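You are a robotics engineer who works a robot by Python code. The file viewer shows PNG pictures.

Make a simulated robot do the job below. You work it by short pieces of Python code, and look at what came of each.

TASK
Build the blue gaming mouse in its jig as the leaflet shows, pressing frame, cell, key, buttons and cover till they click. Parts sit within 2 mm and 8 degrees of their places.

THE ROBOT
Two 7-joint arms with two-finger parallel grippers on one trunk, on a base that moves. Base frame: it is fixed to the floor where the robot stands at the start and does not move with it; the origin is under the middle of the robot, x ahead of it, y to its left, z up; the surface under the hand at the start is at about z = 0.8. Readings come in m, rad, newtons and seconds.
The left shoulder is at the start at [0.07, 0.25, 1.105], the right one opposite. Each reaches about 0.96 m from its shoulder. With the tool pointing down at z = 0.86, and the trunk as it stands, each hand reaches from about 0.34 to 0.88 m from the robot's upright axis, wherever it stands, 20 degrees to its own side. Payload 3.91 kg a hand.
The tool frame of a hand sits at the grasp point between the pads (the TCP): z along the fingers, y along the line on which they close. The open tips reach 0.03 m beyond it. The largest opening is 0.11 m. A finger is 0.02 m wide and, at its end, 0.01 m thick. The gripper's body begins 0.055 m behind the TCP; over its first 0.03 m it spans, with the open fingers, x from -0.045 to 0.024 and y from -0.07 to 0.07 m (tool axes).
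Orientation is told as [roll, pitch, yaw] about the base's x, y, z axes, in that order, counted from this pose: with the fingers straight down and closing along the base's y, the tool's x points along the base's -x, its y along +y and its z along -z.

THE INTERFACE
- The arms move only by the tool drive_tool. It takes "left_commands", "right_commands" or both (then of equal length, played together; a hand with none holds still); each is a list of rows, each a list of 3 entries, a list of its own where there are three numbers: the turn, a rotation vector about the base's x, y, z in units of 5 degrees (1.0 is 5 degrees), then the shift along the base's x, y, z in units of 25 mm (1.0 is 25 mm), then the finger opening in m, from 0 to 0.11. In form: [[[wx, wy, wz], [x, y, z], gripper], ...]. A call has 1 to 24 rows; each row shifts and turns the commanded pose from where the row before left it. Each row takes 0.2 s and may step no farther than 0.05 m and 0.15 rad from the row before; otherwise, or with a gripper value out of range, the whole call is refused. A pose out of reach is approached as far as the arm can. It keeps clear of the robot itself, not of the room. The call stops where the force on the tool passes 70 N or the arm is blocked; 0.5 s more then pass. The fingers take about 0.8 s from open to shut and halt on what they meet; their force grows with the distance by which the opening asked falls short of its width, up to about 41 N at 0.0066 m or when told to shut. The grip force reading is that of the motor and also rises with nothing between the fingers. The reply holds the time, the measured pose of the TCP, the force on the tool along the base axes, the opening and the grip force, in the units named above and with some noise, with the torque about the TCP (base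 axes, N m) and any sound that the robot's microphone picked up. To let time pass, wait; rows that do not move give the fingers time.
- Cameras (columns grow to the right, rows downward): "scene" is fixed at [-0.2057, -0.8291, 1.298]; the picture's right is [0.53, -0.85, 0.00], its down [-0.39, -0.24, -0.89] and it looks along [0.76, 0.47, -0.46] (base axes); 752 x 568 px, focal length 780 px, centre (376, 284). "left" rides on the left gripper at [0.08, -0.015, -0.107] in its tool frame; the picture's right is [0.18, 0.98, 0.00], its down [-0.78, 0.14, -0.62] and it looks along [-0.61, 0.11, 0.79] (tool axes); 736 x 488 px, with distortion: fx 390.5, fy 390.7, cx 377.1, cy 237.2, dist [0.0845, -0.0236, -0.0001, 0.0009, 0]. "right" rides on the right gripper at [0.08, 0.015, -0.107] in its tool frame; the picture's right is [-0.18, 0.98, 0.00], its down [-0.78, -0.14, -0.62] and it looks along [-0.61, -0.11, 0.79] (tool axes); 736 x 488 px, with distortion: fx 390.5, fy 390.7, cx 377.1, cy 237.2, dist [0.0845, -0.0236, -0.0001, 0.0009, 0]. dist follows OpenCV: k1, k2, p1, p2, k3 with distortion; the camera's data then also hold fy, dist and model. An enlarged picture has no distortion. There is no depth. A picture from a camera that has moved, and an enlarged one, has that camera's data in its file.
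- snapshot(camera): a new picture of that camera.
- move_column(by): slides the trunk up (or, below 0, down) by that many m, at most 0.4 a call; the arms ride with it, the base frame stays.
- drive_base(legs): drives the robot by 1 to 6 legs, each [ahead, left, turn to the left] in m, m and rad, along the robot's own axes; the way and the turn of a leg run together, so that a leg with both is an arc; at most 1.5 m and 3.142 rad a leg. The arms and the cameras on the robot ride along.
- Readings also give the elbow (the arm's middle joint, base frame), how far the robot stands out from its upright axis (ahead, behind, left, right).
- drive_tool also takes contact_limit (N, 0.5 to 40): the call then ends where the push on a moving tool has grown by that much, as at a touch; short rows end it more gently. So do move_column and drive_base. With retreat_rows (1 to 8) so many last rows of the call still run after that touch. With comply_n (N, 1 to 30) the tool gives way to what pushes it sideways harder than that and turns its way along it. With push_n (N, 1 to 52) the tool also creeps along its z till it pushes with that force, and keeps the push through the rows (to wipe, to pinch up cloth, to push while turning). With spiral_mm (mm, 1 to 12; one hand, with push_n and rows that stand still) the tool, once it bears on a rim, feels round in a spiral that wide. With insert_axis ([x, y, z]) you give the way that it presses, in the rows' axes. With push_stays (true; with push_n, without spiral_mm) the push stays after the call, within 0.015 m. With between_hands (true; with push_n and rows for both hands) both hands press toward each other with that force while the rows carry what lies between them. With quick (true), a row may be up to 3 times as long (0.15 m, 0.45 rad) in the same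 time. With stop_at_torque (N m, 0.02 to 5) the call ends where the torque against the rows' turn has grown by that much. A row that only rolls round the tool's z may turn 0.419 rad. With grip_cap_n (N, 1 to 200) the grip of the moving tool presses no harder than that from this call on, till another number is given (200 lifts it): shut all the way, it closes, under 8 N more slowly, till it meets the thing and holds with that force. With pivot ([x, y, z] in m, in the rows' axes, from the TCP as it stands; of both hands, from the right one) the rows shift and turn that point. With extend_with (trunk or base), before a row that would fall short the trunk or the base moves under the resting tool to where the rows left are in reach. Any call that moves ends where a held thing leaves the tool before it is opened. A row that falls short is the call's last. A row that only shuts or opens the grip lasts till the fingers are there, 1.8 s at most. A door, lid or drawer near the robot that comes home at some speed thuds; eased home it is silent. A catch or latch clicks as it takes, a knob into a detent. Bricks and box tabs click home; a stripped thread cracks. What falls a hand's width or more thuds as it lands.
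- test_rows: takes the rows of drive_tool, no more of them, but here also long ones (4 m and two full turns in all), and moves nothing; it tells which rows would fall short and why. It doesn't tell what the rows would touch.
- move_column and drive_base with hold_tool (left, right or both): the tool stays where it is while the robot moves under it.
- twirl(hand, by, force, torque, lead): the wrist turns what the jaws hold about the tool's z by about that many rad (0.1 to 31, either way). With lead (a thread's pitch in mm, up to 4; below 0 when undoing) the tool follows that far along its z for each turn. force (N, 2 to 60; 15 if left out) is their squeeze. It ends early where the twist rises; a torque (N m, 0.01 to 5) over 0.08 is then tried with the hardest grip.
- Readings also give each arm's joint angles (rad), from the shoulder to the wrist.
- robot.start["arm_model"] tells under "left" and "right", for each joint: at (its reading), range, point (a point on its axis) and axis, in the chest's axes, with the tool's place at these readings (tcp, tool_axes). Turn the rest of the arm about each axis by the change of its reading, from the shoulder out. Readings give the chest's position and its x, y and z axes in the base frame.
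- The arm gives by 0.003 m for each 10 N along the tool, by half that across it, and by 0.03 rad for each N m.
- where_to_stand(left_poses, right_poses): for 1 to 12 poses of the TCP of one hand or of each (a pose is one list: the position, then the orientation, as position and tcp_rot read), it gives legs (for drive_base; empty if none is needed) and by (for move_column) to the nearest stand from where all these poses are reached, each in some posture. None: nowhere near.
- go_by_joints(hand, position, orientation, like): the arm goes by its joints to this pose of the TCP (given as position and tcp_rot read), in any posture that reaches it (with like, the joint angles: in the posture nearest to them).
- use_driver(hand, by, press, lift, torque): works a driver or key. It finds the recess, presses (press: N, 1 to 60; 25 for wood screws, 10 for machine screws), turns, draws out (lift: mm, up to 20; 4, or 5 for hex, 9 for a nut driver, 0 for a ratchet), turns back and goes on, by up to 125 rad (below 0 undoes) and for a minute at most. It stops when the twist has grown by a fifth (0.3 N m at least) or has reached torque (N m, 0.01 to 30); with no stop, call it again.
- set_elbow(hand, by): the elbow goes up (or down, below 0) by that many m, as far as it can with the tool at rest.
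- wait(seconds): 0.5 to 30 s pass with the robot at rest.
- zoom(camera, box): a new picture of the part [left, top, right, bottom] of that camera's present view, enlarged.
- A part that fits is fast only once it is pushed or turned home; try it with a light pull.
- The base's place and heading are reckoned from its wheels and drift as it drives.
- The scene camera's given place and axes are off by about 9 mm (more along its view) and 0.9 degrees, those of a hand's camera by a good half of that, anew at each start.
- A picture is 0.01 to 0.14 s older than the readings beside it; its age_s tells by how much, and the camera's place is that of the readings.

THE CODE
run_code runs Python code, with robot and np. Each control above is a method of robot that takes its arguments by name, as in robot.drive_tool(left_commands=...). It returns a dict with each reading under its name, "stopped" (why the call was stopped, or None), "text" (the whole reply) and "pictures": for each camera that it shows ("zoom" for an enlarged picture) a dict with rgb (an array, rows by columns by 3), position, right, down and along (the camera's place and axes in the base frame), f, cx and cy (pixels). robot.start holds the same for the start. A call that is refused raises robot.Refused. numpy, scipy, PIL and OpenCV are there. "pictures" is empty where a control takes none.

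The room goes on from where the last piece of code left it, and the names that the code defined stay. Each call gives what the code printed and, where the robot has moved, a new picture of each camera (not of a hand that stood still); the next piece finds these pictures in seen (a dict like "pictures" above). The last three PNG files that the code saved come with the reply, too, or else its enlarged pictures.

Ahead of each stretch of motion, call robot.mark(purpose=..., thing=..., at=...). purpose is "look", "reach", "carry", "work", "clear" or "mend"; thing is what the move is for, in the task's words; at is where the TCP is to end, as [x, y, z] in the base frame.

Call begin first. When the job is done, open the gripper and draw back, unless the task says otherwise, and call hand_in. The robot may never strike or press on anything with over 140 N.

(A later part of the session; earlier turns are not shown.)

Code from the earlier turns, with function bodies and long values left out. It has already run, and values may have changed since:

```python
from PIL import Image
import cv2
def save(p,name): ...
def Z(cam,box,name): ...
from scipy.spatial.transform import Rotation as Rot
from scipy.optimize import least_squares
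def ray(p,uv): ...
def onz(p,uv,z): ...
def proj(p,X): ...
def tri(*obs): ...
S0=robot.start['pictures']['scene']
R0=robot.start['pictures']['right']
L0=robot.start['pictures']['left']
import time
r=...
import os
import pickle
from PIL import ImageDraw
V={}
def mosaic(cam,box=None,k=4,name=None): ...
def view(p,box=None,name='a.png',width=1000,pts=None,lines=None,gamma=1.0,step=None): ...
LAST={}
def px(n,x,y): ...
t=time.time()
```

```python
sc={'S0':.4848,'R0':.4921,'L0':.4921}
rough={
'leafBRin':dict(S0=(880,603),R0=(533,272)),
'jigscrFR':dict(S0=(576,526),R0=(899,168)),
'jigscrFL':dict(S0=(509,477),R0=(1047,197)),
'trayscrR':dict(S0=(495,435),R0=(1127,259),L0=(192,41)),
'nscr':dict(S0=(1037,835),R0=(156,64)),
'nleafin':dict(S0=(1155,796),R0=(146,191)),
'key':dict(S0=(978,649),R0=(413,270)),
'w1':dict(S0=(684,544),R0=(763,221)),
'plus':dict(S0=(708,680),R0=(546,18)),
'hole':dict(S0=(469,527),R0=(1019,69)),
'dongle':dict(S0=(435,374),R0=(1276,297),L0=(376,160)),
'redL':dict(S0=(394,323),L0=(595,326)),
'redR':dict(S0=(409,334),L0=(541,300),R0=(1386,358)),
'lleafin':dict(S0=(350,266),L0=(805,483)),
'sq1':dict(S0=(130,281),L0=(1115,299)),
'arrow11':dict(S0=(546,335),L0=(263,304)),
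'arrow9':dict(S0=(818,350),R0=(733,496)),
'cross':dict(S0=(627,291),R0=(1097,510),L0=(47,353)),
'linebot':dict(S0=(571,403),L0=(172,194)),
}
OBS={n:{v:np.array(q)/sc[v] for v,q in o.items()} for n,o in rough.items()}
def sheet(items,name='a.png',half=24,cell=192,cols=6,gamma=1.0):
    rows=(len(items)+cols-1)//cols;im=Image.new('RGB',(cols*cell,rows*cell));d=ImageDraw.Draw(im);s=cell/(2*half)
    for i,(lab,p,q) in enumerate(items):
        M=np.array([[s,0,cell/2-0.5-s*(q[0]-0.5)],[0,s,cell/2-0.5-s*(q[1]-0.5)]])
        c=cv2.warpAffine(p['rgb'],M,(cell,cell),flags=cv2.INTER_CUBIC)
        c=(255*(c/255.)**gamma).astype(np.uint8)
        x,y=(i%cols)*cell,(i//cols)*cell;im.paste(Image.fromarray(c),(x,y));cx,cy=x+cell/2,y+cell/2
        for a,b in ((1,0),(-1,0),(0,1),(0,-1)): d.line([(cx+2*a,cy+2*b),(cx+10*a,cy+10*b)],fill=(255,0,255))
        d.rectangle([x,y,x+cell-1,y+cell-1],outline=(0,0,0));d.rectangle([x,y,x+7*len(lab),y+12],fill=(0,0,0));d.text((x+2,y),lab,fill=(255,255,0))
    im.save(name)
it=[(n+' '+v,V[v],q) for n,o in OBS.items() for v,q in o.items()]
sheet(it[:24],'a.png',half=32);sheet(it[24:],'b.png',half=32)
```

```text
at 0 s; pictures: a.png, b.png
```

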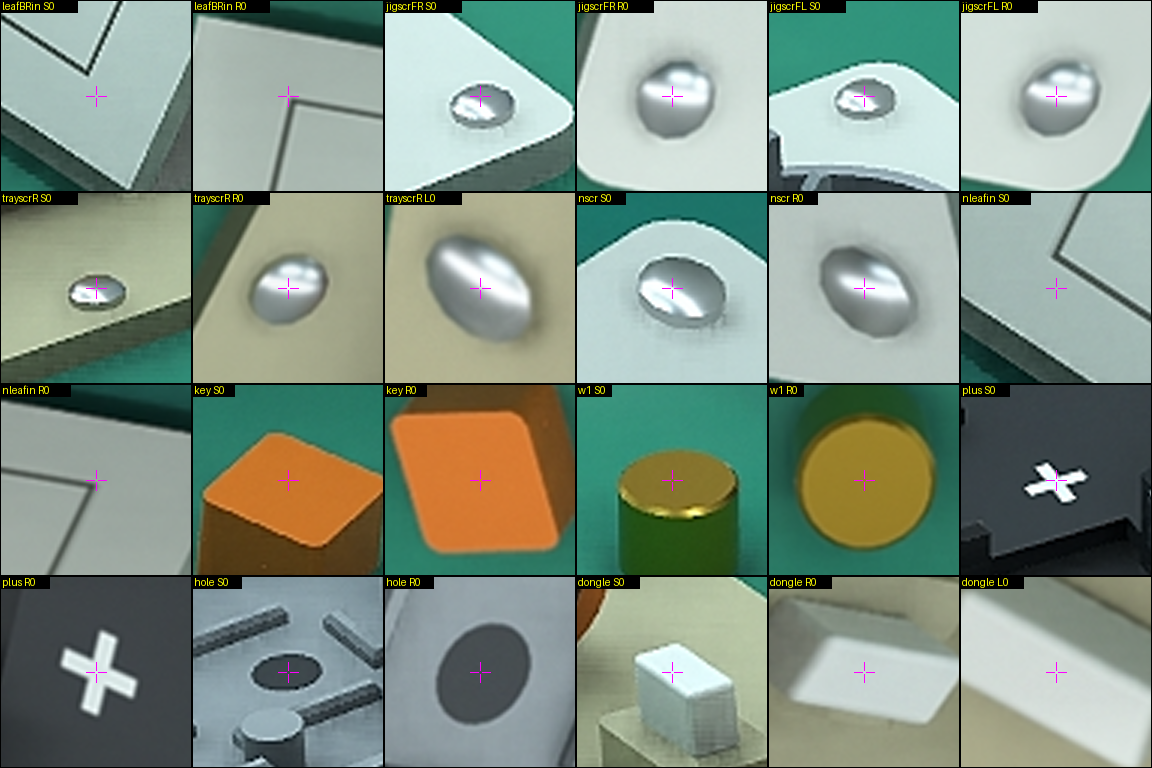

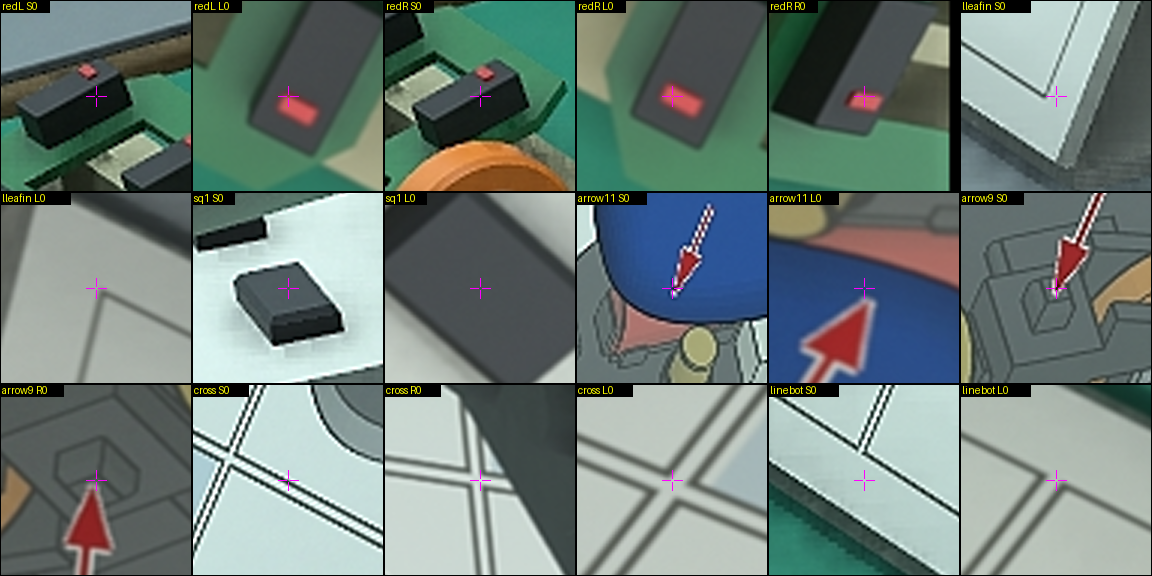

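```python
def fix(items,corr,half=32,cell=192,cols=6):
    s=cell/(2*half)
    for i,c in enumerate(corr):
        n,v=items[i][0].split()
        if c is None: OBS[n].pop(v,None); continue
        OBS.setdefault(n,{})[v]=np.array(items[i][2])+(np.array(c)-[(i%cols+.5)*cell,(i//cols+.5)*cell])/s
fix(it[:24],[(87,73),(293,101),(482,106),(676,99),(865,99),(1060,98),(97,292),(289,289),(479,288),(682,292),(868,292),(1056,257),(95,485),(295,490),(475,482),(678,479),(865,486),(1055,482),(99,673),(287,672),(483,674),(683,668),(876,680),None])
fix(it[24:],[(88,70),(298,110),(485,72),(681,101),(867,102),(1046,96),(103,292),None,None,(676,288),(869,300),(1057,287),(93,485),(230,459),(476,477),(675,487),(862,451),(1054,482)])
OBS.pop('sq1')
it=[('t1 R0',V['R0'],np.array((440,357))/.4921),('t2 R0',V['R0'],np.array((477,432))/.4921),('t3 R0',V['R0'],np.array((1010,257))/.4921),('t4 R0',V['R0'],np.array((1007,352))/.4921),
('t1 L0',V['L0'],np.array((422,269))/.4921),('t2 L0',V['L0'],np.array((428,357))/.4921),('t3 L0',V['L0'],np.array((974,361))/.4921),('t4 L0',V['L0'],np.array((943,434))/.4921)]
sheet(it,'a.png',half=64,cell=256,cols=4,gamma=0.7)
view(V['R0'],[600,680,1100,1130],'b.png',gamma=0.6);view(V['L0'],[500,480,1000,930],'c.png',gamma=0.6)
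```

```text
b.png origin 600 680 scale 1.7778
c.png origin 500 480 scale 1.7778
at 0 s; pictures: a.png, b.png, c.png
```

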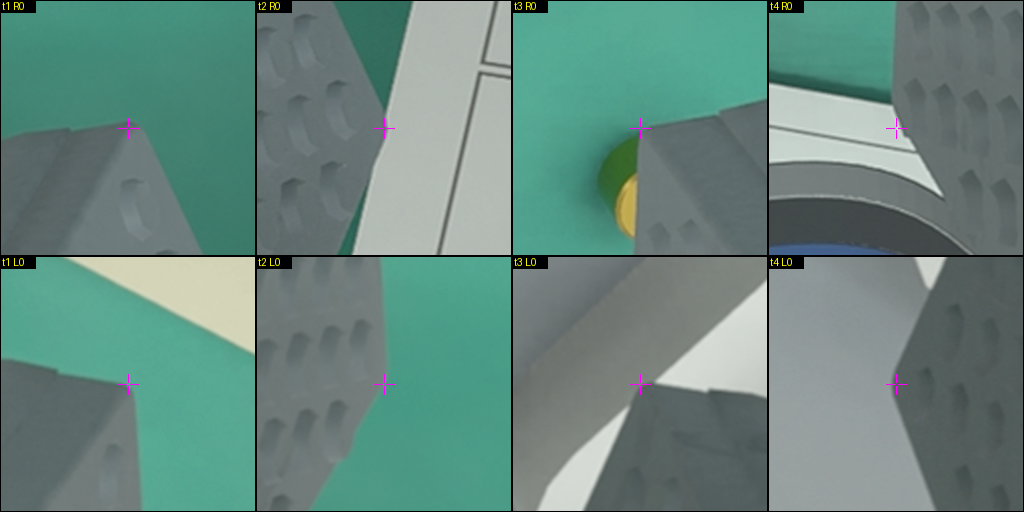

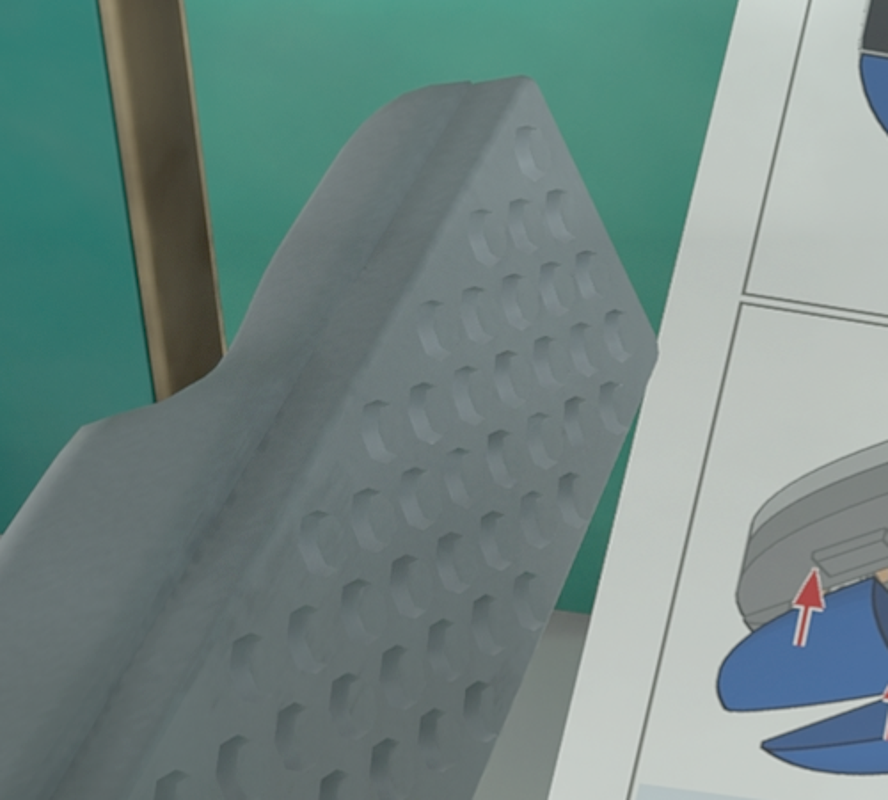

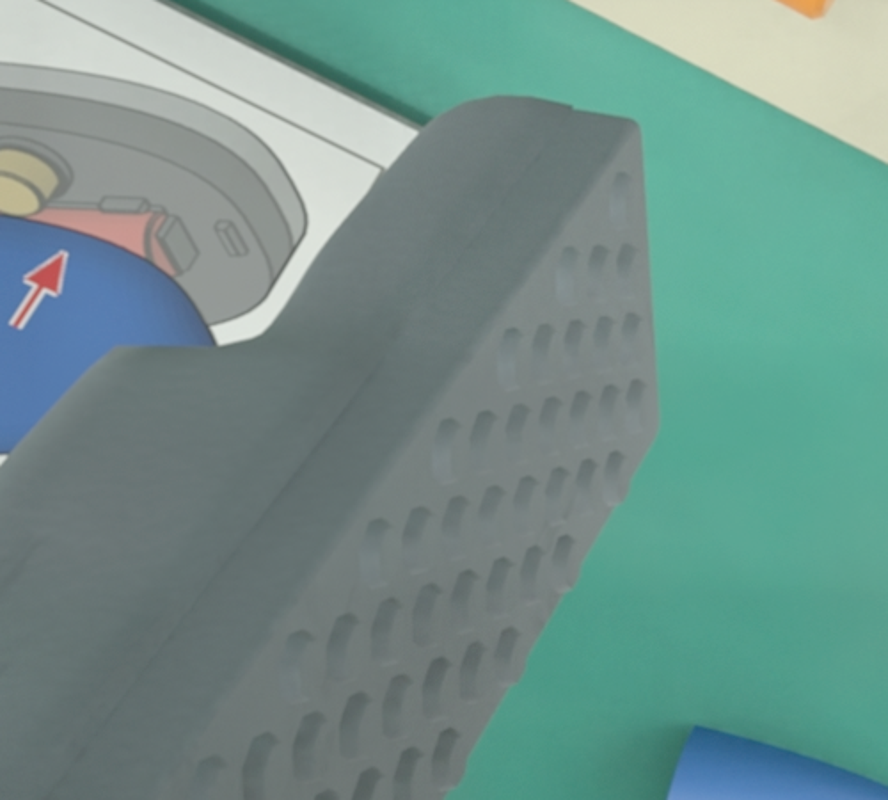

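```python
FIN=[]
for i,c in enumerate([(137,121),(388,124),(639,131),(893,112),(134,386),(388,378),(641,382),(890,382)]):
    q=np.array(it[i][2])+(np.array(c)-[(i%4+.5)*256,(i//4+.5)*256])/2
    FIN.append(('R0' if i<4 else 'L0',q,[1,-1,1,-1][i%4],[-.055,-.055,.055,.055][i%4]))
R00=np.diag([-1.,1,-1])
def Rtool(rpy): return Rot.from_euler('xyz',rpy).as_matrix()@R00
def Rcam(p): 
    U,_,Vt=np.linalg.svd(np.stack([p['right'],p['down'],p['along']],1));return U@Vt
print(robot.start['right_position'],robot.start['right_tcp_rot'])
NOM={}
for h in('left','right'):
    p=robot.start['pictures'][h];Rt=Rtool(robot.start[h+'_tcp_rot'])
    NOM[h]=(Rt.T@Rcam(p),Rt.T@(p['position']-np.array(robot.start[h+'_position'])));print(NOM[h])
CAL={c:np.zeros(6) for c in('scene','left','right')};DV={}
def campose(raw,cam,cal=None,dv=None):
    c=CAL[cam] if cal is None else cal
    R=Rcam(raw);t=raw['position']+R@c[3:];R=R@Rot.from_rotvec(c[:3]).as_matrix()
    if dv is not None: t=t+dv[3:];R=Rot.from_rotvec(dv[:3]).as_matrix()@R
    return R,t
def applycal(m,name=None):
    R,t=campose(m['raw'],m['cam'],None,DV.get(name));m.update(position=t,right=R[:,0],down=R[:,1],along=R[:,2]);return m
PT={};ZC={}
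def BA(sp=0.0003,sr=0.001,verbose=True):
    names=[n for n,o in OBS.items() if len(o)>=2];views=sorted({v for n in names for v in OBS[n]});hv=[v for v in views if V[v]['cam']!='scene']
    cams=['scene','left','right']
    x0=np.concatenate([np.concatenate([CAL[c] for c in cams]),[0.009,0.03],np.zeros(6*len(hv))]+[tri(*[(V[v],q) for v,q in OBS[n].items()])[0] for n in names])
    o=20+6*len(hv)
    idx={v:[i for i,n in enumerate(names) if v in OBS[n]] for v in views};Q={v:np.array([OBS[names[i]][v] for i in idx[v]]) for v in views}
    def res(x,rep=False):
        P=x[o:].reshape(-1,3);r=[]
        for v in views:
            m=V[v];k=cams.index(m['cam']);R,t=campose(m['raw'],m['cam'],x[6*k:6*k+6],x[20+6*hv.index(v):][:6] if v in hv else None)
            X=(P[idx[v]]-t)@R;e=np.stack([m['cx']+m['f']*X[:,0]/X[:,2],m['cy']+m['f']*X[:,1]/X[:,2]],1)-Q[v];r.append(e.ravel())
            if rep: print(v,len(e),'rms %.2f'%np.sqrt((e**2).mean()),[(names[i],ee.round(1).tolist()) for i,ee in zip(idx[v],e) if abs(ee).max()>2.5])
        for v,q,sx,y in FIN:
            m=V[v];k=cams.index(m['cam']);c=x[6*k:6*k+6];Rn,tn=NOM[m['cam']];R=Rn@Rot.from_rotvec(c[:3]).as_matrix();t=tn+Rn@c[3:]
            X=(np.array([sx*x[18],y,x[19]])-t)@R;e=np.array([m['cx']+m['f']*X[0]/X[2],m['cy']+m['f']*X[1]/X[2]])-q;r.append(e/3)
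            if rep and abs(e).max()>4: print('fin',v,sx,y,e)
        r+=[x[0:3]/0.01,x[3:6]/0.007,x[6:9]/0.006,x[9:12]/0.004,x[12:15]/0.006,x[15:18]/0.004,[(x[19]-0.03)/0.0005]]
        d=x[20:o].reshape(-1,6);r+=[d[:,:3].ravel()/sr,d[:,3:].ravel()/sp]
        r.append([(P[names.index(n)][2]-z)/s for n,(z,s) in ZC.items()])
        return np.concatenate(r)
    s=least_squares(res,x0,x_scale=1e-3,loss='soft_l1',f_scale=2.0);x=s.x
    if verbose: res(x,True)
    sd=np.sqrt(np.diag(np.linalg.pinv(s.jac.T@s.jac)))
    for k,c in enumerate(cams): CAL[c]=x[6*k:6*k+6];print(c,(CAL[c]*1000).round(1),'+-',(sd[6*k:6*k+6]*1000).round(1))
    print('finger',x[18:20])
    for i,v in enumerate(hv):
        DV[v]=x[20+6*i:][:6]
        if verbose: print(v,(DV[v]*1000).round(2))
    for v in V: applycal(V[v],v)
    for i,n in enumerate(names): PT[n]=x[o+3*i:][:3]
    if 'hole' in names: print('hole',PT['hole'],'+-',sd[o+3*names.index('hole'):][:3]*1000)
BA()
for n in PT: print(n,PT[n])
```

```text
[0.3823, -0.4336, 1.0979] [0.002, 0.003, 0.001]
(array([[ 0.177 , -0.7754, -0.6061],
       [ 0.9842,  0.1405,  0.1076],
       [ 0.0017, -0.6156,  0.7881]]), array([ 0.0799, -0.0147, -0.1075]))
(array([[-0.1777, -0.7742, -0.6075],
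       [ 0.9841, -0.1395, -0.11  ],
       [ 0.0004, -0.6173,  0.7867]]), array([ 0.0808,  0.0142, -0.1056]))
L0 7 rms 0.20 []
R0 14 rms 0.20 []
S0 18 rms 0.31 []
scene [ 6.6 -4.   5.5  0.8 -2.8 -6.8] +- [4.1 3.5 4.  2.7 3.4 3.6]
left [-3.2 -3.5 -4.   4.4 -0.7  0.9] +- [5.  4.9 1.9 0.9 0.9 0.6]
right [  6.2 -10.4   3.9   0.9   2.7   5.4] +- [3.9 4.  2.  0.7 0.7 0.6]
finger [0.0095 0.03  ]
L0 [-0.26 -0.22  0.16  0.02 -0.01  0.07]
R0 [-0.1   0.29 -0.07 -0.02  0.02 -0.08]
hole [ 0.4075 -0.2965  0.8037] +- [1.1483 0.8369 2.4903]
leafBRin [ 0.4603 -0.5521  0.8097]
jigscrFR [ 0.4434 -0.3535  0.8025]
jigscrFL [ 0.4726 -0.2786  0.802 ]
trayscrR [ 0.5161 -0.2331  0.8006]
nscr [ 0.3304 -0.6933  0.805 ]
nleafin [ 0.3818 -0.7316  0.8105]
key [ 0.4477 -0.6178  0.807 ]
w1 [ 0.4562 -0.4255  0.8074]
plus [ 0.3456 -0.5067  0.8095]
hole [ 0.4075 -0.2965  0.8037]
dongle [ 0.5449 -0.1586  0.8184]
redL [ 0.6081 -0.0605  0.8156]
redR [ 0.5979 -0.0869  0.816 ]
lleafin [0.6938 0.0669 0.8046]
arrow11 [ 0.6142 -0.2077  0.8333]
arrow9 [ 0.5565 -0.4607  0.9057]
cross [ 0.621  -0.2687  0.8827]
linebot [ 0.5804 -0.2527  0.8071]
at 0 s; pictures: none, as the robot has not moved
```

```python
def plane(ps):
    ps=np.array(ps);c=ps.mean(0);n=np.linalg.svd(ps-c)[2][2];return c,n*np.sign(n[2])
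def onplane(p,uv,pl):
    o,d=ray(p,uv);return o+d*((pl[0]-o)@pl[1])/(d@pl[1])
LP=plane([PT[n] for n in('leafBRin','arrow11','arrow9','cross','linebot')]);print(LP,np.degrees(np.arctan2(-LP[1][1],-LP[1][0])),np.degrees(np.arccos(LP[1][2])))
S=V['S0'];s=lambda x,y:np.array((x,y))/.4848
for n,q in dict(TR=(1112,124),BR=(886,617),BL=(504,366)).items(): print(n,onplane(S,s(*q),LP))
ZT=0.797
for n,q in dict(lens=(1102,595),standback=(1106,517),tableBR=(1232,583),tableFR=(659,929),tableFL=(123,396),nleaf=(1135,800)).items(): print(n,onz(S,s(*q),ZT))
d=PT['jigscrFL']-PT['jigscrFR'];print(np.degrees(np.arctan2(-d[0],d[1])),np.linalg.norm(d))
def Rz(a): return Rot.from_euler('z',a,degrees=True).as_matrix()
def ortho(p,c,yaw,w,h,res=0.1,name=None,grid=5,gamma=1.0,R=None):
    # top view: right = local +x, up = local +y ; w,h,res in mm
    W,H=int(w/res),int(h/res);gx,gy=np.meshgrid((np.arange(W)+.5-W/2)*res,-(np.arange(H)+.5-H/2)*res)
    R=Rz(yaw) if R is None else R
    X=np.stack([gx,gy,0*gx],-1).reshape(-1,3)/1000@R.T+c
    q=(proj(p,X)-0.5).reshape(H,W,2).astype(np.float32)
    im=cv2.remap(p['rgb'],q[...,0],q[...,1],cv2.INTER_CUBIC)
    if name:
        I=Image.fromarray((255*(im/255.)**gamma).astype(np.uint8));d=ImageDraw.Draw(I)
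        for a in np.arange(-(w//2//grid)*grid,w/2,grid):
            d.text((W/2+a/res-6,0),'%g'%a,fill=(255,255,0))
            for b in np.arange(-(h//2//grid)*grid,h/2,grid):
                x,y=W/2+a/res,H/2-b/res;k=6 if a==0 and b==0 else 2;d.line([(x-k,y),(x+k,y)],fill=(255,0,0));d.line([(x,y-k),(x,y+k)],fill=(255,0,0))
        for b in np.arange(-(h//2//grid)*grid,h/2,grid): d.text((0,H/2-b/res-5),'%g'%b,fill=(255,255,0))
        I.save(name)
    return im
ortho(V['R0'],PT['hole'],-21,100,80,0.1,'a.png');ortho(S,PT['hole'],-21,100,80,0.1,'b.png')
ortho(S,onz(S,s(1102,587),ZT+0.004),0,40,40,0.05,'c.png');print(onz(S,s(1102,587),ZT+0.004))
```

```text
(array([ 0.5665, -0.3484,  0.8477]), array([-0.8037,  0.3264,  0.4976])) -22.104279167824707 60.15873123585118
TR [ 0.5922 -0.6136  1.0632]
BR [ 0.4536 -0.56    0.8043]
BL [ 0.6098 -0.1691  0.8001]
lens [ 0.5492 -0.6547  0.797 ]
standback [ 0.6361 -0.6298  0.797 ]
tableBR [ 0.6013 -0.7165  0.797 ]
tableFR [ 0.1977 -0.5695  0.797 ]
tableFL [0.4274 0.0471 0.797 ]
nleaf [ 0.3866 -0.7224  0.797 ]
-21.26856208516732 0.08027980862366378
[ 0.5512 -0.6536  0.801 ]
at 0 s; pictures: a.png, b.png, c.png
```

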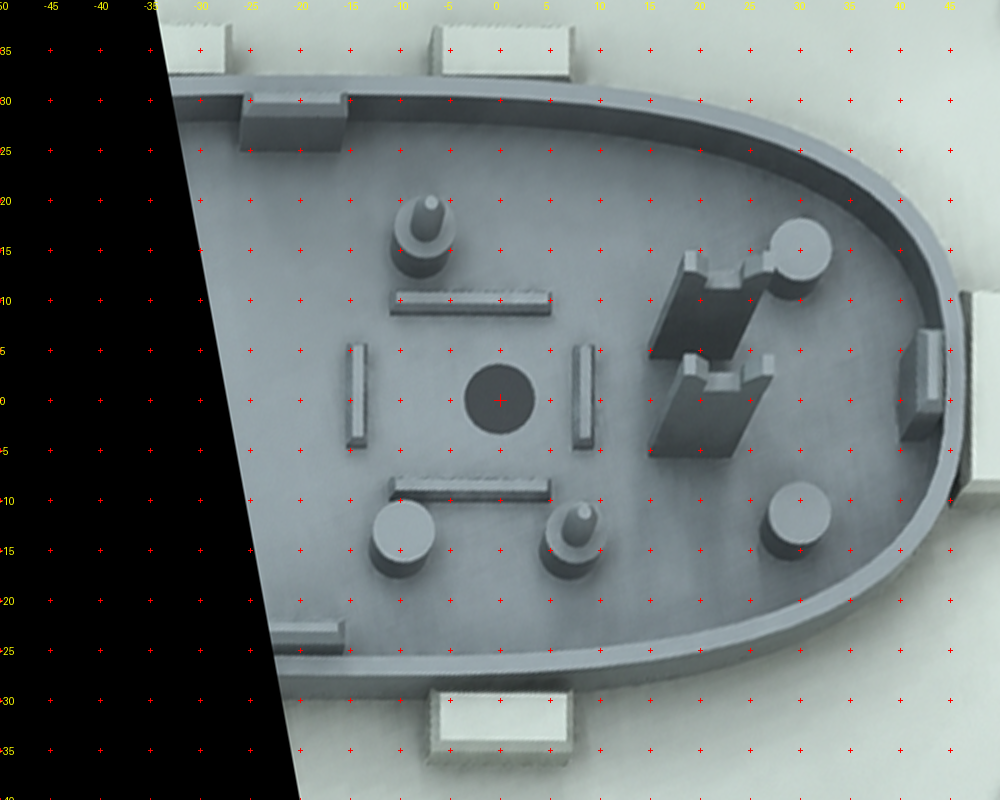

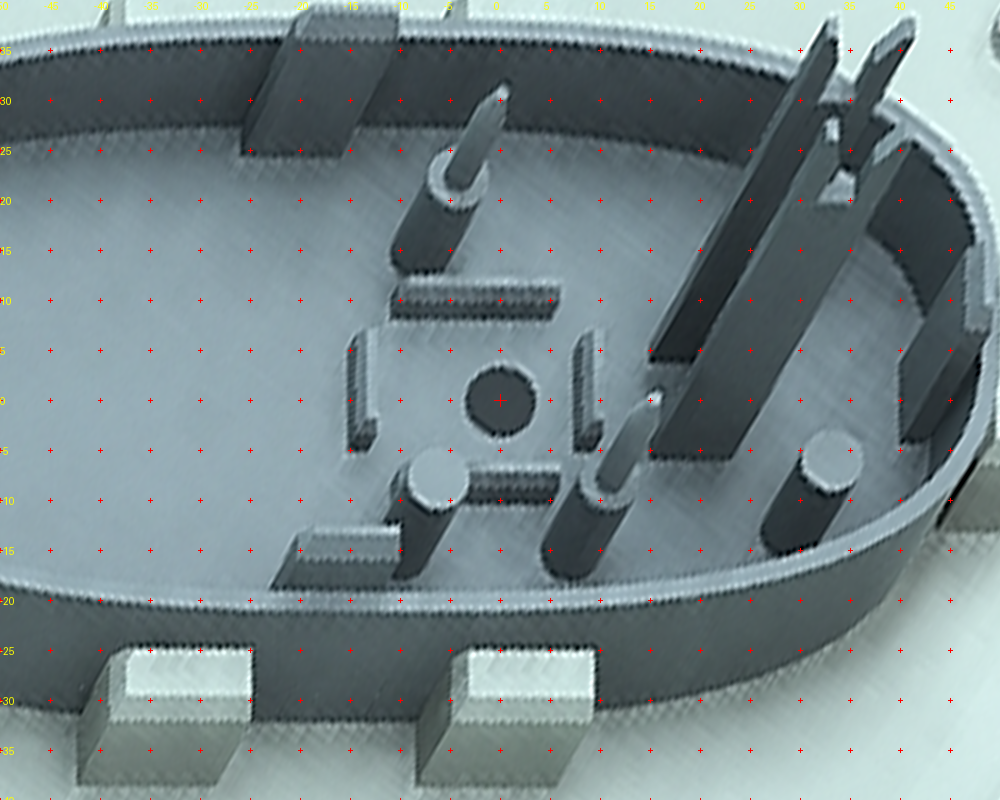

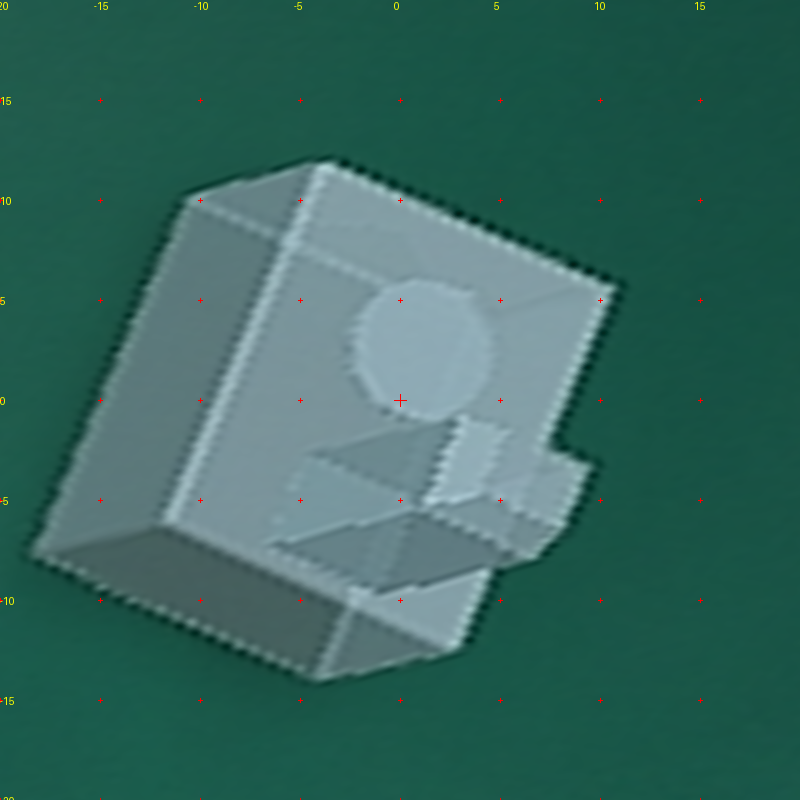

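```python
from scipy.spatial.transform import Slerp
TY=-21.0
def UV(u,v,z): return Rz(TY)@np.array([u,v,z])
def toUV(p): return Rz(TY).T@np.array(p)
def RT(yaw,pitch=0,roll=0): return Rot.from_euler('xyz',[roll,pitch,yaw],degrees=True).as_matrix()@R00
def ypr(R): return Rot.from_matrix(R@R00.T).as_euler('xyz',degrees=True)[::-1]
ST={h:dict(p=np.array(robot.start[h+'_position']),R=Rtool(robot.start[h+'_tcp_rot']),g=0.11) for h in('left','right')}
CMD={h:dict(p=ST[h]['p'].copy(),R=ST[h]['R'].copy()) for h in ST}
LOG=[]
def upd(r,hands,quiet=False):
    LOG.append({k:(v if k!='pictures' else {c:{a:b for a,b in p.items() if a!='rgb'} for c,p in v.items()}) for k,v in r.items()})
    for h in ST:
        if h+'_position' in r: ST[h]['p']=np.array(r[h+'_position']);ST[h]['R']=Rtool(r[h+'_tcp_rot'])
    if not quiet:
        for h in hands: print(h,'t',r.get('clock'),'p',ST[h]['p'],'ypr',ypr(ST[h]['R']).round(2),'F',r[h+'_force'],'T',r[h+'_torque'],'w',r[h+'_gripper_width'],'gf',r[h+'_grasp_force'])
    extra=[l for l in r['text'].split('\n') if not l.startswith(('clock','left_','right_','trunk travel','robot x','stands out','chest ')) or 'mean' in l]
    if r['stopped'] or extra: print('   >>',r['stopped'],extra)
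def mkrows(h,wps,v=0.03,w=0.12,n=None,ease=True,start=None):
    # wps: list of (pos,R or None,grip or None)
    s0=start or CMD[h]
    P=[s0['p']];Rs=[s0['R']];G=[ST[h]['g']];T=[0.]
    for wp in wps:
        p,R,g=wp[:3];vv=wp[3] if len(wp)>3 else v
        P.append(np.array(p,float));Rs.append(Rs[-1] if R is None else R);G.append(G[-1] if g is None else g)
        T.append(T[-1]+max(np.linalg.norm(P[-1]-P[-2])/vv,Rot.from_matrix(Rs[-1]@Rs[-2].T).magnitude()/w,1e-3))
    if n is None: n=int(np.ceil(T[-1]+(1.2 if ease and T[-1]>2 else 0)-1e-6))
    n=max(n,1);wt=np.ones(n)
    if ease and n>3: wt[0]=0.5;wt[-1]=0.35;wt[-2]=0.8
    ts=np.clip(np.concatenate([[0],np.cumsum(wt)/wt.sum()*T[-1]]),0,T[-1])
    Pi=np.stack([np.interp(ts,T,np.array(P)[:,k]) for k in range(3)],1);Ri=Slerp(T,Rot.from_matrix(Rs))(ts);Gi=np.interp(ts,T,G)
    rows=[[((Ri[i+1]*Ri[i].inv()).as_rotvec(degrees=True)/5).tolist(),((Pi[i+1]-Pi[i])/0.025).tolist(),float(np.clip(Gi[i+1],0,0.11))] for i in range(n)]
    return rows,(P[-1],Rs[-1],G[-1])
def go(h,wps,v=0.03,w=0.12,n=None,hold=0,ease=True,test=False,**kw):
    rows,end=mkrows(h,wps,v,w,n,ease);rows+=[[[0,0,0],[0,0,0],end[2]]]*hold
    if test: print(len(rows),robot.test_rows(**{h+'_commands':rows[:24]})['text']);return
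    for i in range(0,len(rows),24):
        r=robot.drive_tool(**{h+'_commands':rows[i:i+24]},**kw);upd(r,[h])
        if r['stopped']: break
    ST[h]['g']=end[2]
    if r['stopped']: CMD[h]=dict(p=ST[h]['p'].copy(),R=ST[h]['R'].copy() if any(wp[1] is not None for wp in wps) else CMD[h]['R'])
    else: CMD[h]=dict(p=end[0],R=end[1])
    return r
tgt=UV(0.655,-0.448,0.92)
go('right',[(tgt,RT(-23),0.03),(UV(0.749,-0.448,0.86),None,None),(UV(0.749,-0.42,0.833),None,None)],test=True)
robot.mark(purpose='reach',thing='lens',at=[0.549,-0.660,0.833])
r=go('right',[(tgt,RT(-23),0.03)]);print(r['text'])
```

```text
16 every row is in reach
right t 3.4 p [ 0.4495 -0.6517  0.9194] ypr [-22.8   -0.29  -0.11] F [-0.5, -0.5, -0.3] T [0.01, 0.0, 0.02] w 0.0303 gf 0.1
   >> None ["right joints allow a turn about the tool's z of: [5.76, -0.175]"]
clock: 3.4
left_position: [0.4997, -0.0231, 1.0405]
left_tcp_rot: [0.002, 0.0, 0.001]
left_force: [0.3, 0.1, -0.1]
left_torque: [0.01, 0.01, 0.03]
left_gripper_width: 0.11
left_grasp_force: 0.1
left_joint angles: [1.627, 0.258, -1.297, 1.761, -1.461, 1.843, -1.616]
left_elbow: [0.461, 0.3329, 1.1286]
right_position: [0.4495, -0.6517, 0.9194]
right_tcp_rot: [-0.002, -0.005, -0.398]
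right_force: [-0.5, -0.5, -0.3]
right_torque: [0.01, 0.0, 0.02]
right_gripper_width: 0.0303
right_grasp_force: 0.1
right_joint angles: [0.291, 1.695, -0.389, 1.669, -1.468, 1.459, -2.693]
right_elbow: [0.0776, -0.6477, 1.1482]
right joints allow a turn about the tool's z of: [5.76, -0.175]
trunk travel left (down, up): [-0.54, 0.4]
robot x, y, heading: [0.0002, 0.0001, 0.003]
stands out: [0.546, 0.29, 0.399, 0.716]
chest position: [0.0051, -0.0024, 1.1028]
chest axes: [[1.0, 0.0, -0.0032], [0.0, 1.0, 0.002], [0.0032, -0.002, 1.0]]
at 3 s; pictures: scene, right
```

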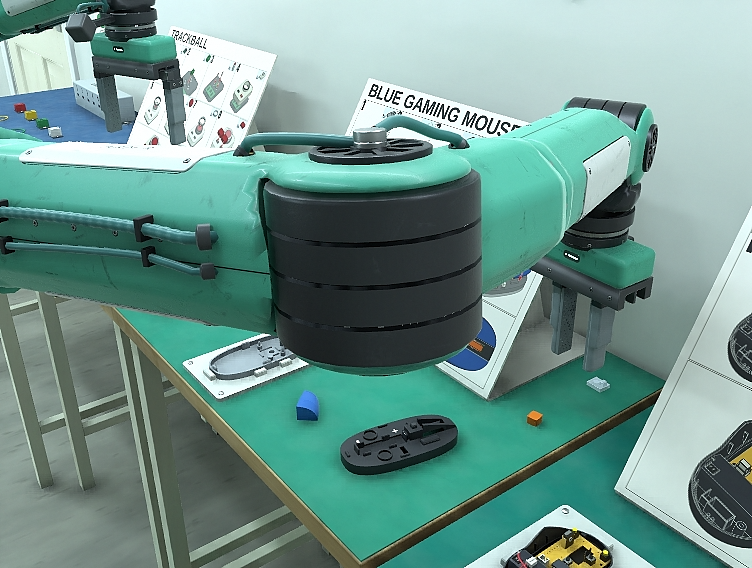

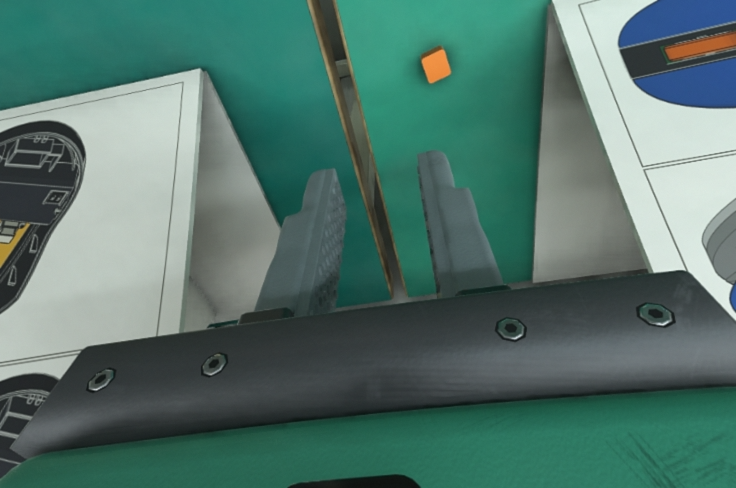

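```python
def mount(r,h):
    p=r['pictures'][h];Rt=Rtool(r[h+'_tcp_rot']);return Rt.T@Rcam(p),Rt.T@(p['position']-np.array(r[h+'_position']))
print(mount(r,'right'))
m=mosaic('right',[0,0,736,340],4,'R1');print(m['raw'],r['pictures']['right']['position'],seen['right']['position']);applycal(m)
view(m,None,'a.png',1400)
def ZC_(cam,box,name=None):
    p=robot.zoom(camera=cam,box=[int(x) for x in box])['pictures']['zoom'];p['cam']=cam;p['raw']={a:np.array(p[a]) for a in('position','right','down','along')};applycal(p)
    if name: save(p,name)
    return p
zb=ZC_('scene',[40,0,230,160],'b.png');m=mosaic('scene',[490,80,700,400],4,'S1');applycal(m);view(m,None,'c.png',1400)
```

```text
Traceback (most recent call last):
  File "code15", line 4, in <module>
    print(mount(r,'right'))
          ~~~~~^^^^^^^^^^^
  File "code15", line 3, in mount
    p=r['pictures'][h];Rt=Rtool(r[h+'_tcp_rot']);return Rt.T@Rcam(p),Rt.T@(p['position']-np.array(r[h+'_position']))
      ~~~~~~~~~~~~~^^^
KeyError: 'right'
at 3 s; pictures: none, as the robot has not moved
```

```python
def mount(h,p):
    Rt=ST[h]['R'];return Rt.T@Rcam(p),Rt.T@(p['position']-ST[h]['p'])
print(mount('right',seen['right']))
m=mosaic('right',[0,0,736,340],4,'R1');print(m['raw'],seen['right']['position']);applycal(m)
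view(m,None,'a.png',1400)
def ZM(cam,box,name=None):
    p=robot.zoom(camera=cam,box=[int(x) for x in box])['pictures']['zoom'];p['cam']=cam;p['raw']={a:np.array(p[a]) for a in('position','right','down','along')};applycal(p)
    if name: save(p,name)
    return p
zb=ZM('scene',[40,0,230,160],'b.png');m=mosaic('scene',[490,80,700,400],4,'S1');applycal(m);view(m,None,'c.png',1400)
pl=robot.snapshot(camera='left')['pictures']['left'];print(mount('left',pl),pl['position'],pl['along'])
```

```text
(array([[-0.1772, -0.7761, -0.6052],
       [ 0.9842, -0.1392, -0.1095],
       [ 0.0007, -0.6151,  0.7885]]), array([ 0.0796,  0.0129, -0.1067]))
{'position': array([ 0.3807, -0.6085,  1.0257]), 'right': array([ 0.5448,  0.8386, -0.0018]), 'down': array([ 0.6591, -0.4268,  0.6192]), 'along': array([ 0.5185, -0.3385, -0.7852])} [ 0.3807 -0.6085  1.0257]
a.png origin 0 0 scale 0.4926
c.png origin 0 0 scale 0.875
(array([[ 0.177 , -0.776 , -0.6054],
       [ 0.9842,  0.1399,  0.1084],
       [ 0.0006, -0.615 ,  0.7885]]), array([ 0.0798, -0.0148, -0.1076])) [ 0.4199 -0.0382  1.1481] [ 0.6052  0.1106 -0.7882]
at 3 s; pictures: a.png, b.png, c.png
```

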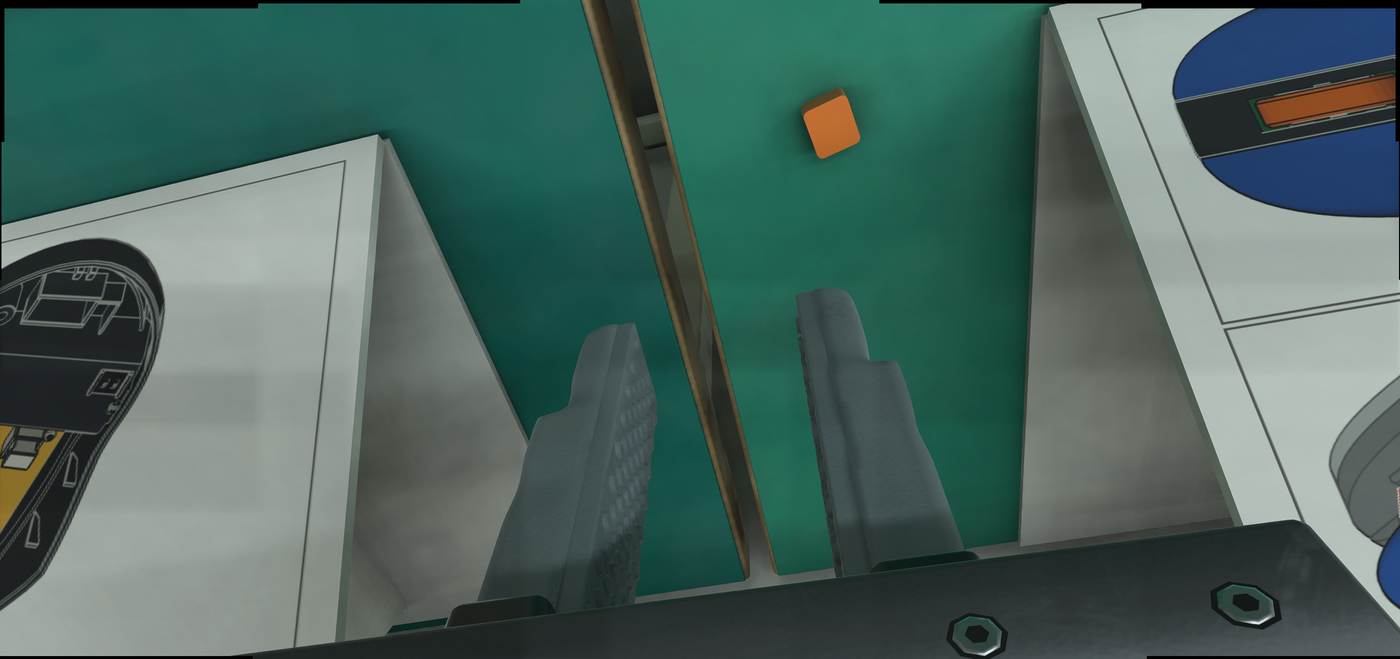

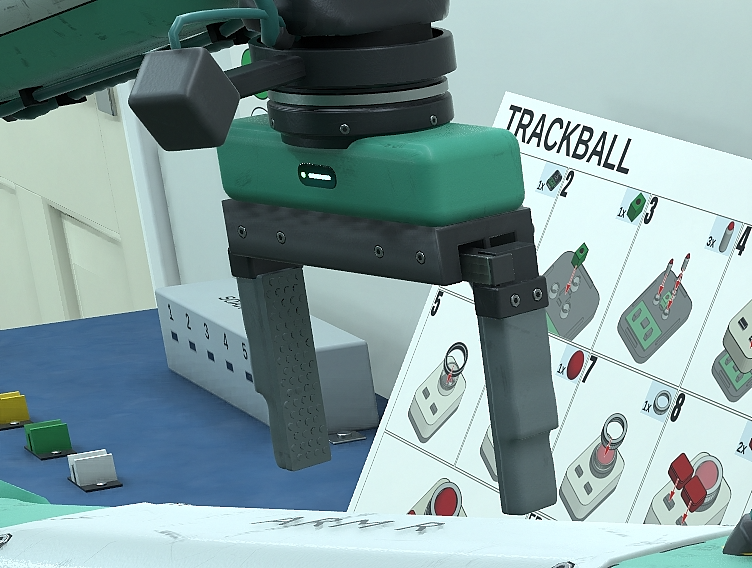

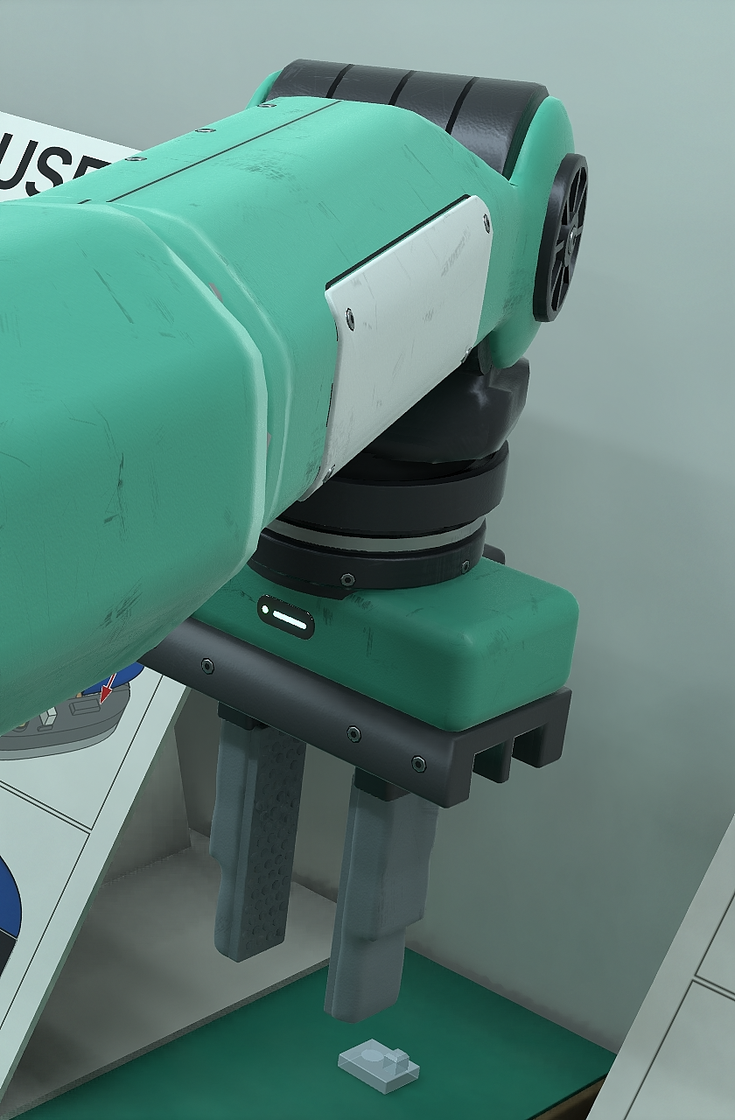

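```python
V['R0']['tool']=(Rtool(robot.start['right_tcp_rot']),np.array(robot.start['right_position']))
V['L0']['tool']=(Rtool(robot.start['left_tcp_rot']),np.array(robot.start['left_position']))
V['R1']['tool']=(ST['right']['R'],ST['right']['p'])
q=lambda x,y:np.array((x,y))/.4926
it=[('key R1',V['R1'],q(832,126)),('leafBRin R1',V['R1'],q(1098,19)),('nleafin R1',V['R1'],q(345,161)),('junc R1',V['R1'],q(1223,326)),('junc R0',V['R0'],np.array((501,417))/.4921),('junc S0',S,s(939,458)),
('f1 R1',V['R1'],q(634,323)),('f2 R1',V['R1'],q(657,405)),('f3 R1',V['R1'],q(797,295)),('f1 S1',V['S1'],np.array((240,962))/.875),('f2 S1',V['S1'],np.array((284,943))/.875),('f3 S1',V['S1'],np.array((324,1013))/.875)]
sheet(it,'a.png',half=32,gamma=0.7)
print(proj(V['R1'],[PT[n] for n in('key','leafBRin','nleafin')])*.4926)
ortho(V['R1'],PT['key'],0,30,30,0.05,'b.png');ortho(V['R0'],PT['key'],0,30,30,0.05,'c.png')
```

```text
[[ 829.8954  123.6676]
 [1096.2608   14.2399]
 [ 341.5751  157.3723]]
at 3 s; pictures: a.png, b.png, c.png
```

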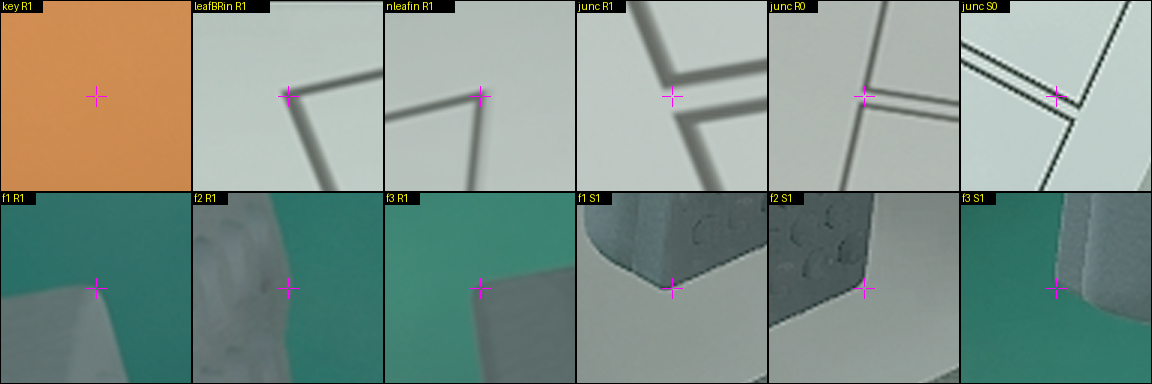

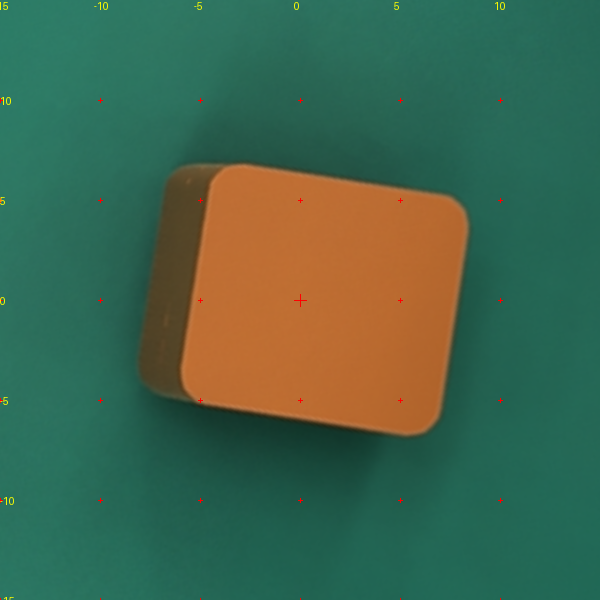

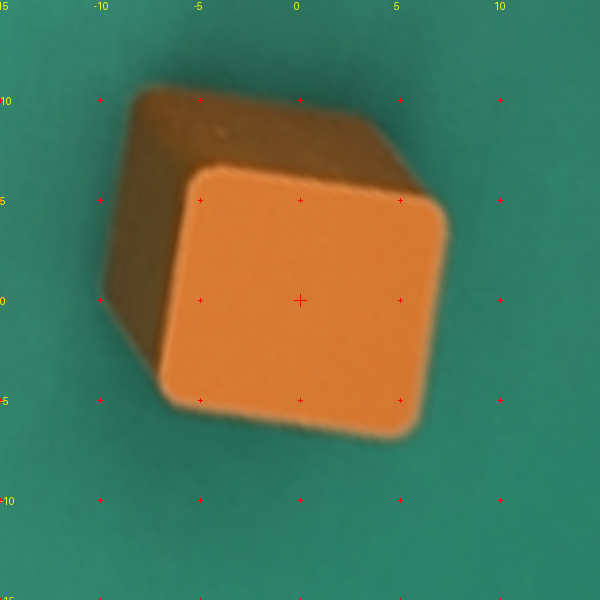

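```python
OBS['junc']={}
fix(it[:6],[(96,96),(288,95),(482,95),(675,99),(864,96),(1077,114)])
OBS['key']['R1']=proj(V['R1'],PT['key']+[0.00125,0,0])[0];OBS['key']['R0']=proj(V['R0'],PT['key']+[0.00017,-0.00012,0])[0]
def sq(items,i,c,half=32,cell=192,cols=6): return np.array(items[i][2])+(np.array(c)-[(i%cols+.5)*cell,(i//cols+.5)*cell])/(cell/2/half)
FIN+=[('R1',sq(it,6,(99,283)),1,-.01515),('R1',sq(it,7,(290,272)),-1,-.01515),('R1',sq(it,8,(470,282)),1,.01515)]
for h,sg in(('right',-1),('left',1)):
    al=np.array([-0.6055,sg*0.109,0.7883]);al/=np.linalg.norm(al);rt=np.cross(al,[0,0,1]);rt/=np.linalg.norm(rt)
    NOM[h]=(np.stack([rt,np.cross(al,rt),al],1),np.array([0.08,-sg*0.015,-0.107]));print(NOM[h][0])
BA(sp=0.0007,sr=0.0015)
def mnt(h):
    Rn,tn=NOM[h];c=CAL[h];return Rn@Rot.from_rotvec(c[:3]).as_matrix(),tn+Rn@c[3:]
def toolof(m):
    Rm,tm=mnt(m['cam']);R=Rcam(m)@Rm.T;return R,m['position']-R@tm
for v in('R0','R1','L0'):
    R,t=toolof(V[v]);print(v,t,ypr(R),'reading',V[v]['tool'][1],ypr(V[v]['tool'][0]))
R,t=toolof(V['R1'])
FS=[(sq(it,9,(666,291)),1,.01515),(sq(it,10,(863,286)),-1,.01515),(sq(it,11,(1055,283)),1,-.01515)]
for qq,sx,y in FS: print(qq,proj(V['S1'],t+R@[sx*0.0095,y,0.03]),proj(V['S1'],ST['right']['p']+ST['right']['R']@[sx*0.0095,y,0.03]))
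print(PT['key'],PT['hole'])
```

```text
[[-0.1772 -0.7759 -0.6055]
 [ 0.9842 -0.1397 -0.109 ]
 [ 0.     -0.6153  0.7883]]
[[ 0.1772 -0.7759 -0.6055]
 [ 0.9842  0.1397  0.109 ]
 [-0.     -0.6153  0.7883]]
L0 7 rms 0.22 []
R0 15 rms 0.21 []
R1 4 rms 0.07 []
S0 19 rms 0.32 []
fin R1 1 0.01515 [-5.3815  2.4383]
scene [ 8.8 -4.7  5.2  2.1 -0.  -7.4] +- [3.6 2.8 3.2 2.5 3.2 2.1]
left [-2.7 -1.4 -3.2  4.  -0.1  0.7] +- [4.7 4.3 1.8 0.8 0.8 0.6]
right [ 2.7 -8.4  4.1 -0.4  1.3  6.1] +- [3.3 3.1 1.8 0.5 0.6 0.6]
finger [0.0095 0.03  ]
L0 [-0.35 -0.29  0.07  0.06 -0.14  0.13]
R0 [-0.07  0.41 -0.2  -0.04  0.12 -0.04]
R1 [-0.12 -0.05  0.2   0.02  0.07 -0.12]
hole [ 0.4079 -0.297   0.8027] +- [0.9184 0.7698 1.5771]
R0 [ 0.3817 -0.4344  1.0967] [0.0156 0.0503 0.0604] reading [ 0.3823 -0.4336  1.0979] [0.0573 0.1719 0.1146]
R1 [ 0.449  -0.6537  0.919 ] [-22.7914  -0.2708  -0.1583] reading [ 0.4495 -0.6517  0.9194] [-22.8037  -0.2865  -0.1146]
L0 [ 0.5001 -0.0232  1.0408] [ 0.0518 -0.0591  0.0029] reading [ 0.4998 -0.0231  1.0401] [0.0573 0.     0.1146]
[ 272.2857 1100.4286] [[ 271.8016 1094.6738]] [[ 264.8397 1090.1021]]
[ 324.2381 1077.0476] [[ 324.3289 1070.8973]] [[ 317.3894 1066.4066]]
[ 369.9524 1156.0476] [[ 365.7149 1148.1509]] [[ 358.375  1143.4515]]
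[ 0.4486 -0.6186  0.8055] [ 0.4079 -0.297   0.8027]
at 3 s; pictures: none, as the robot has not moved
```

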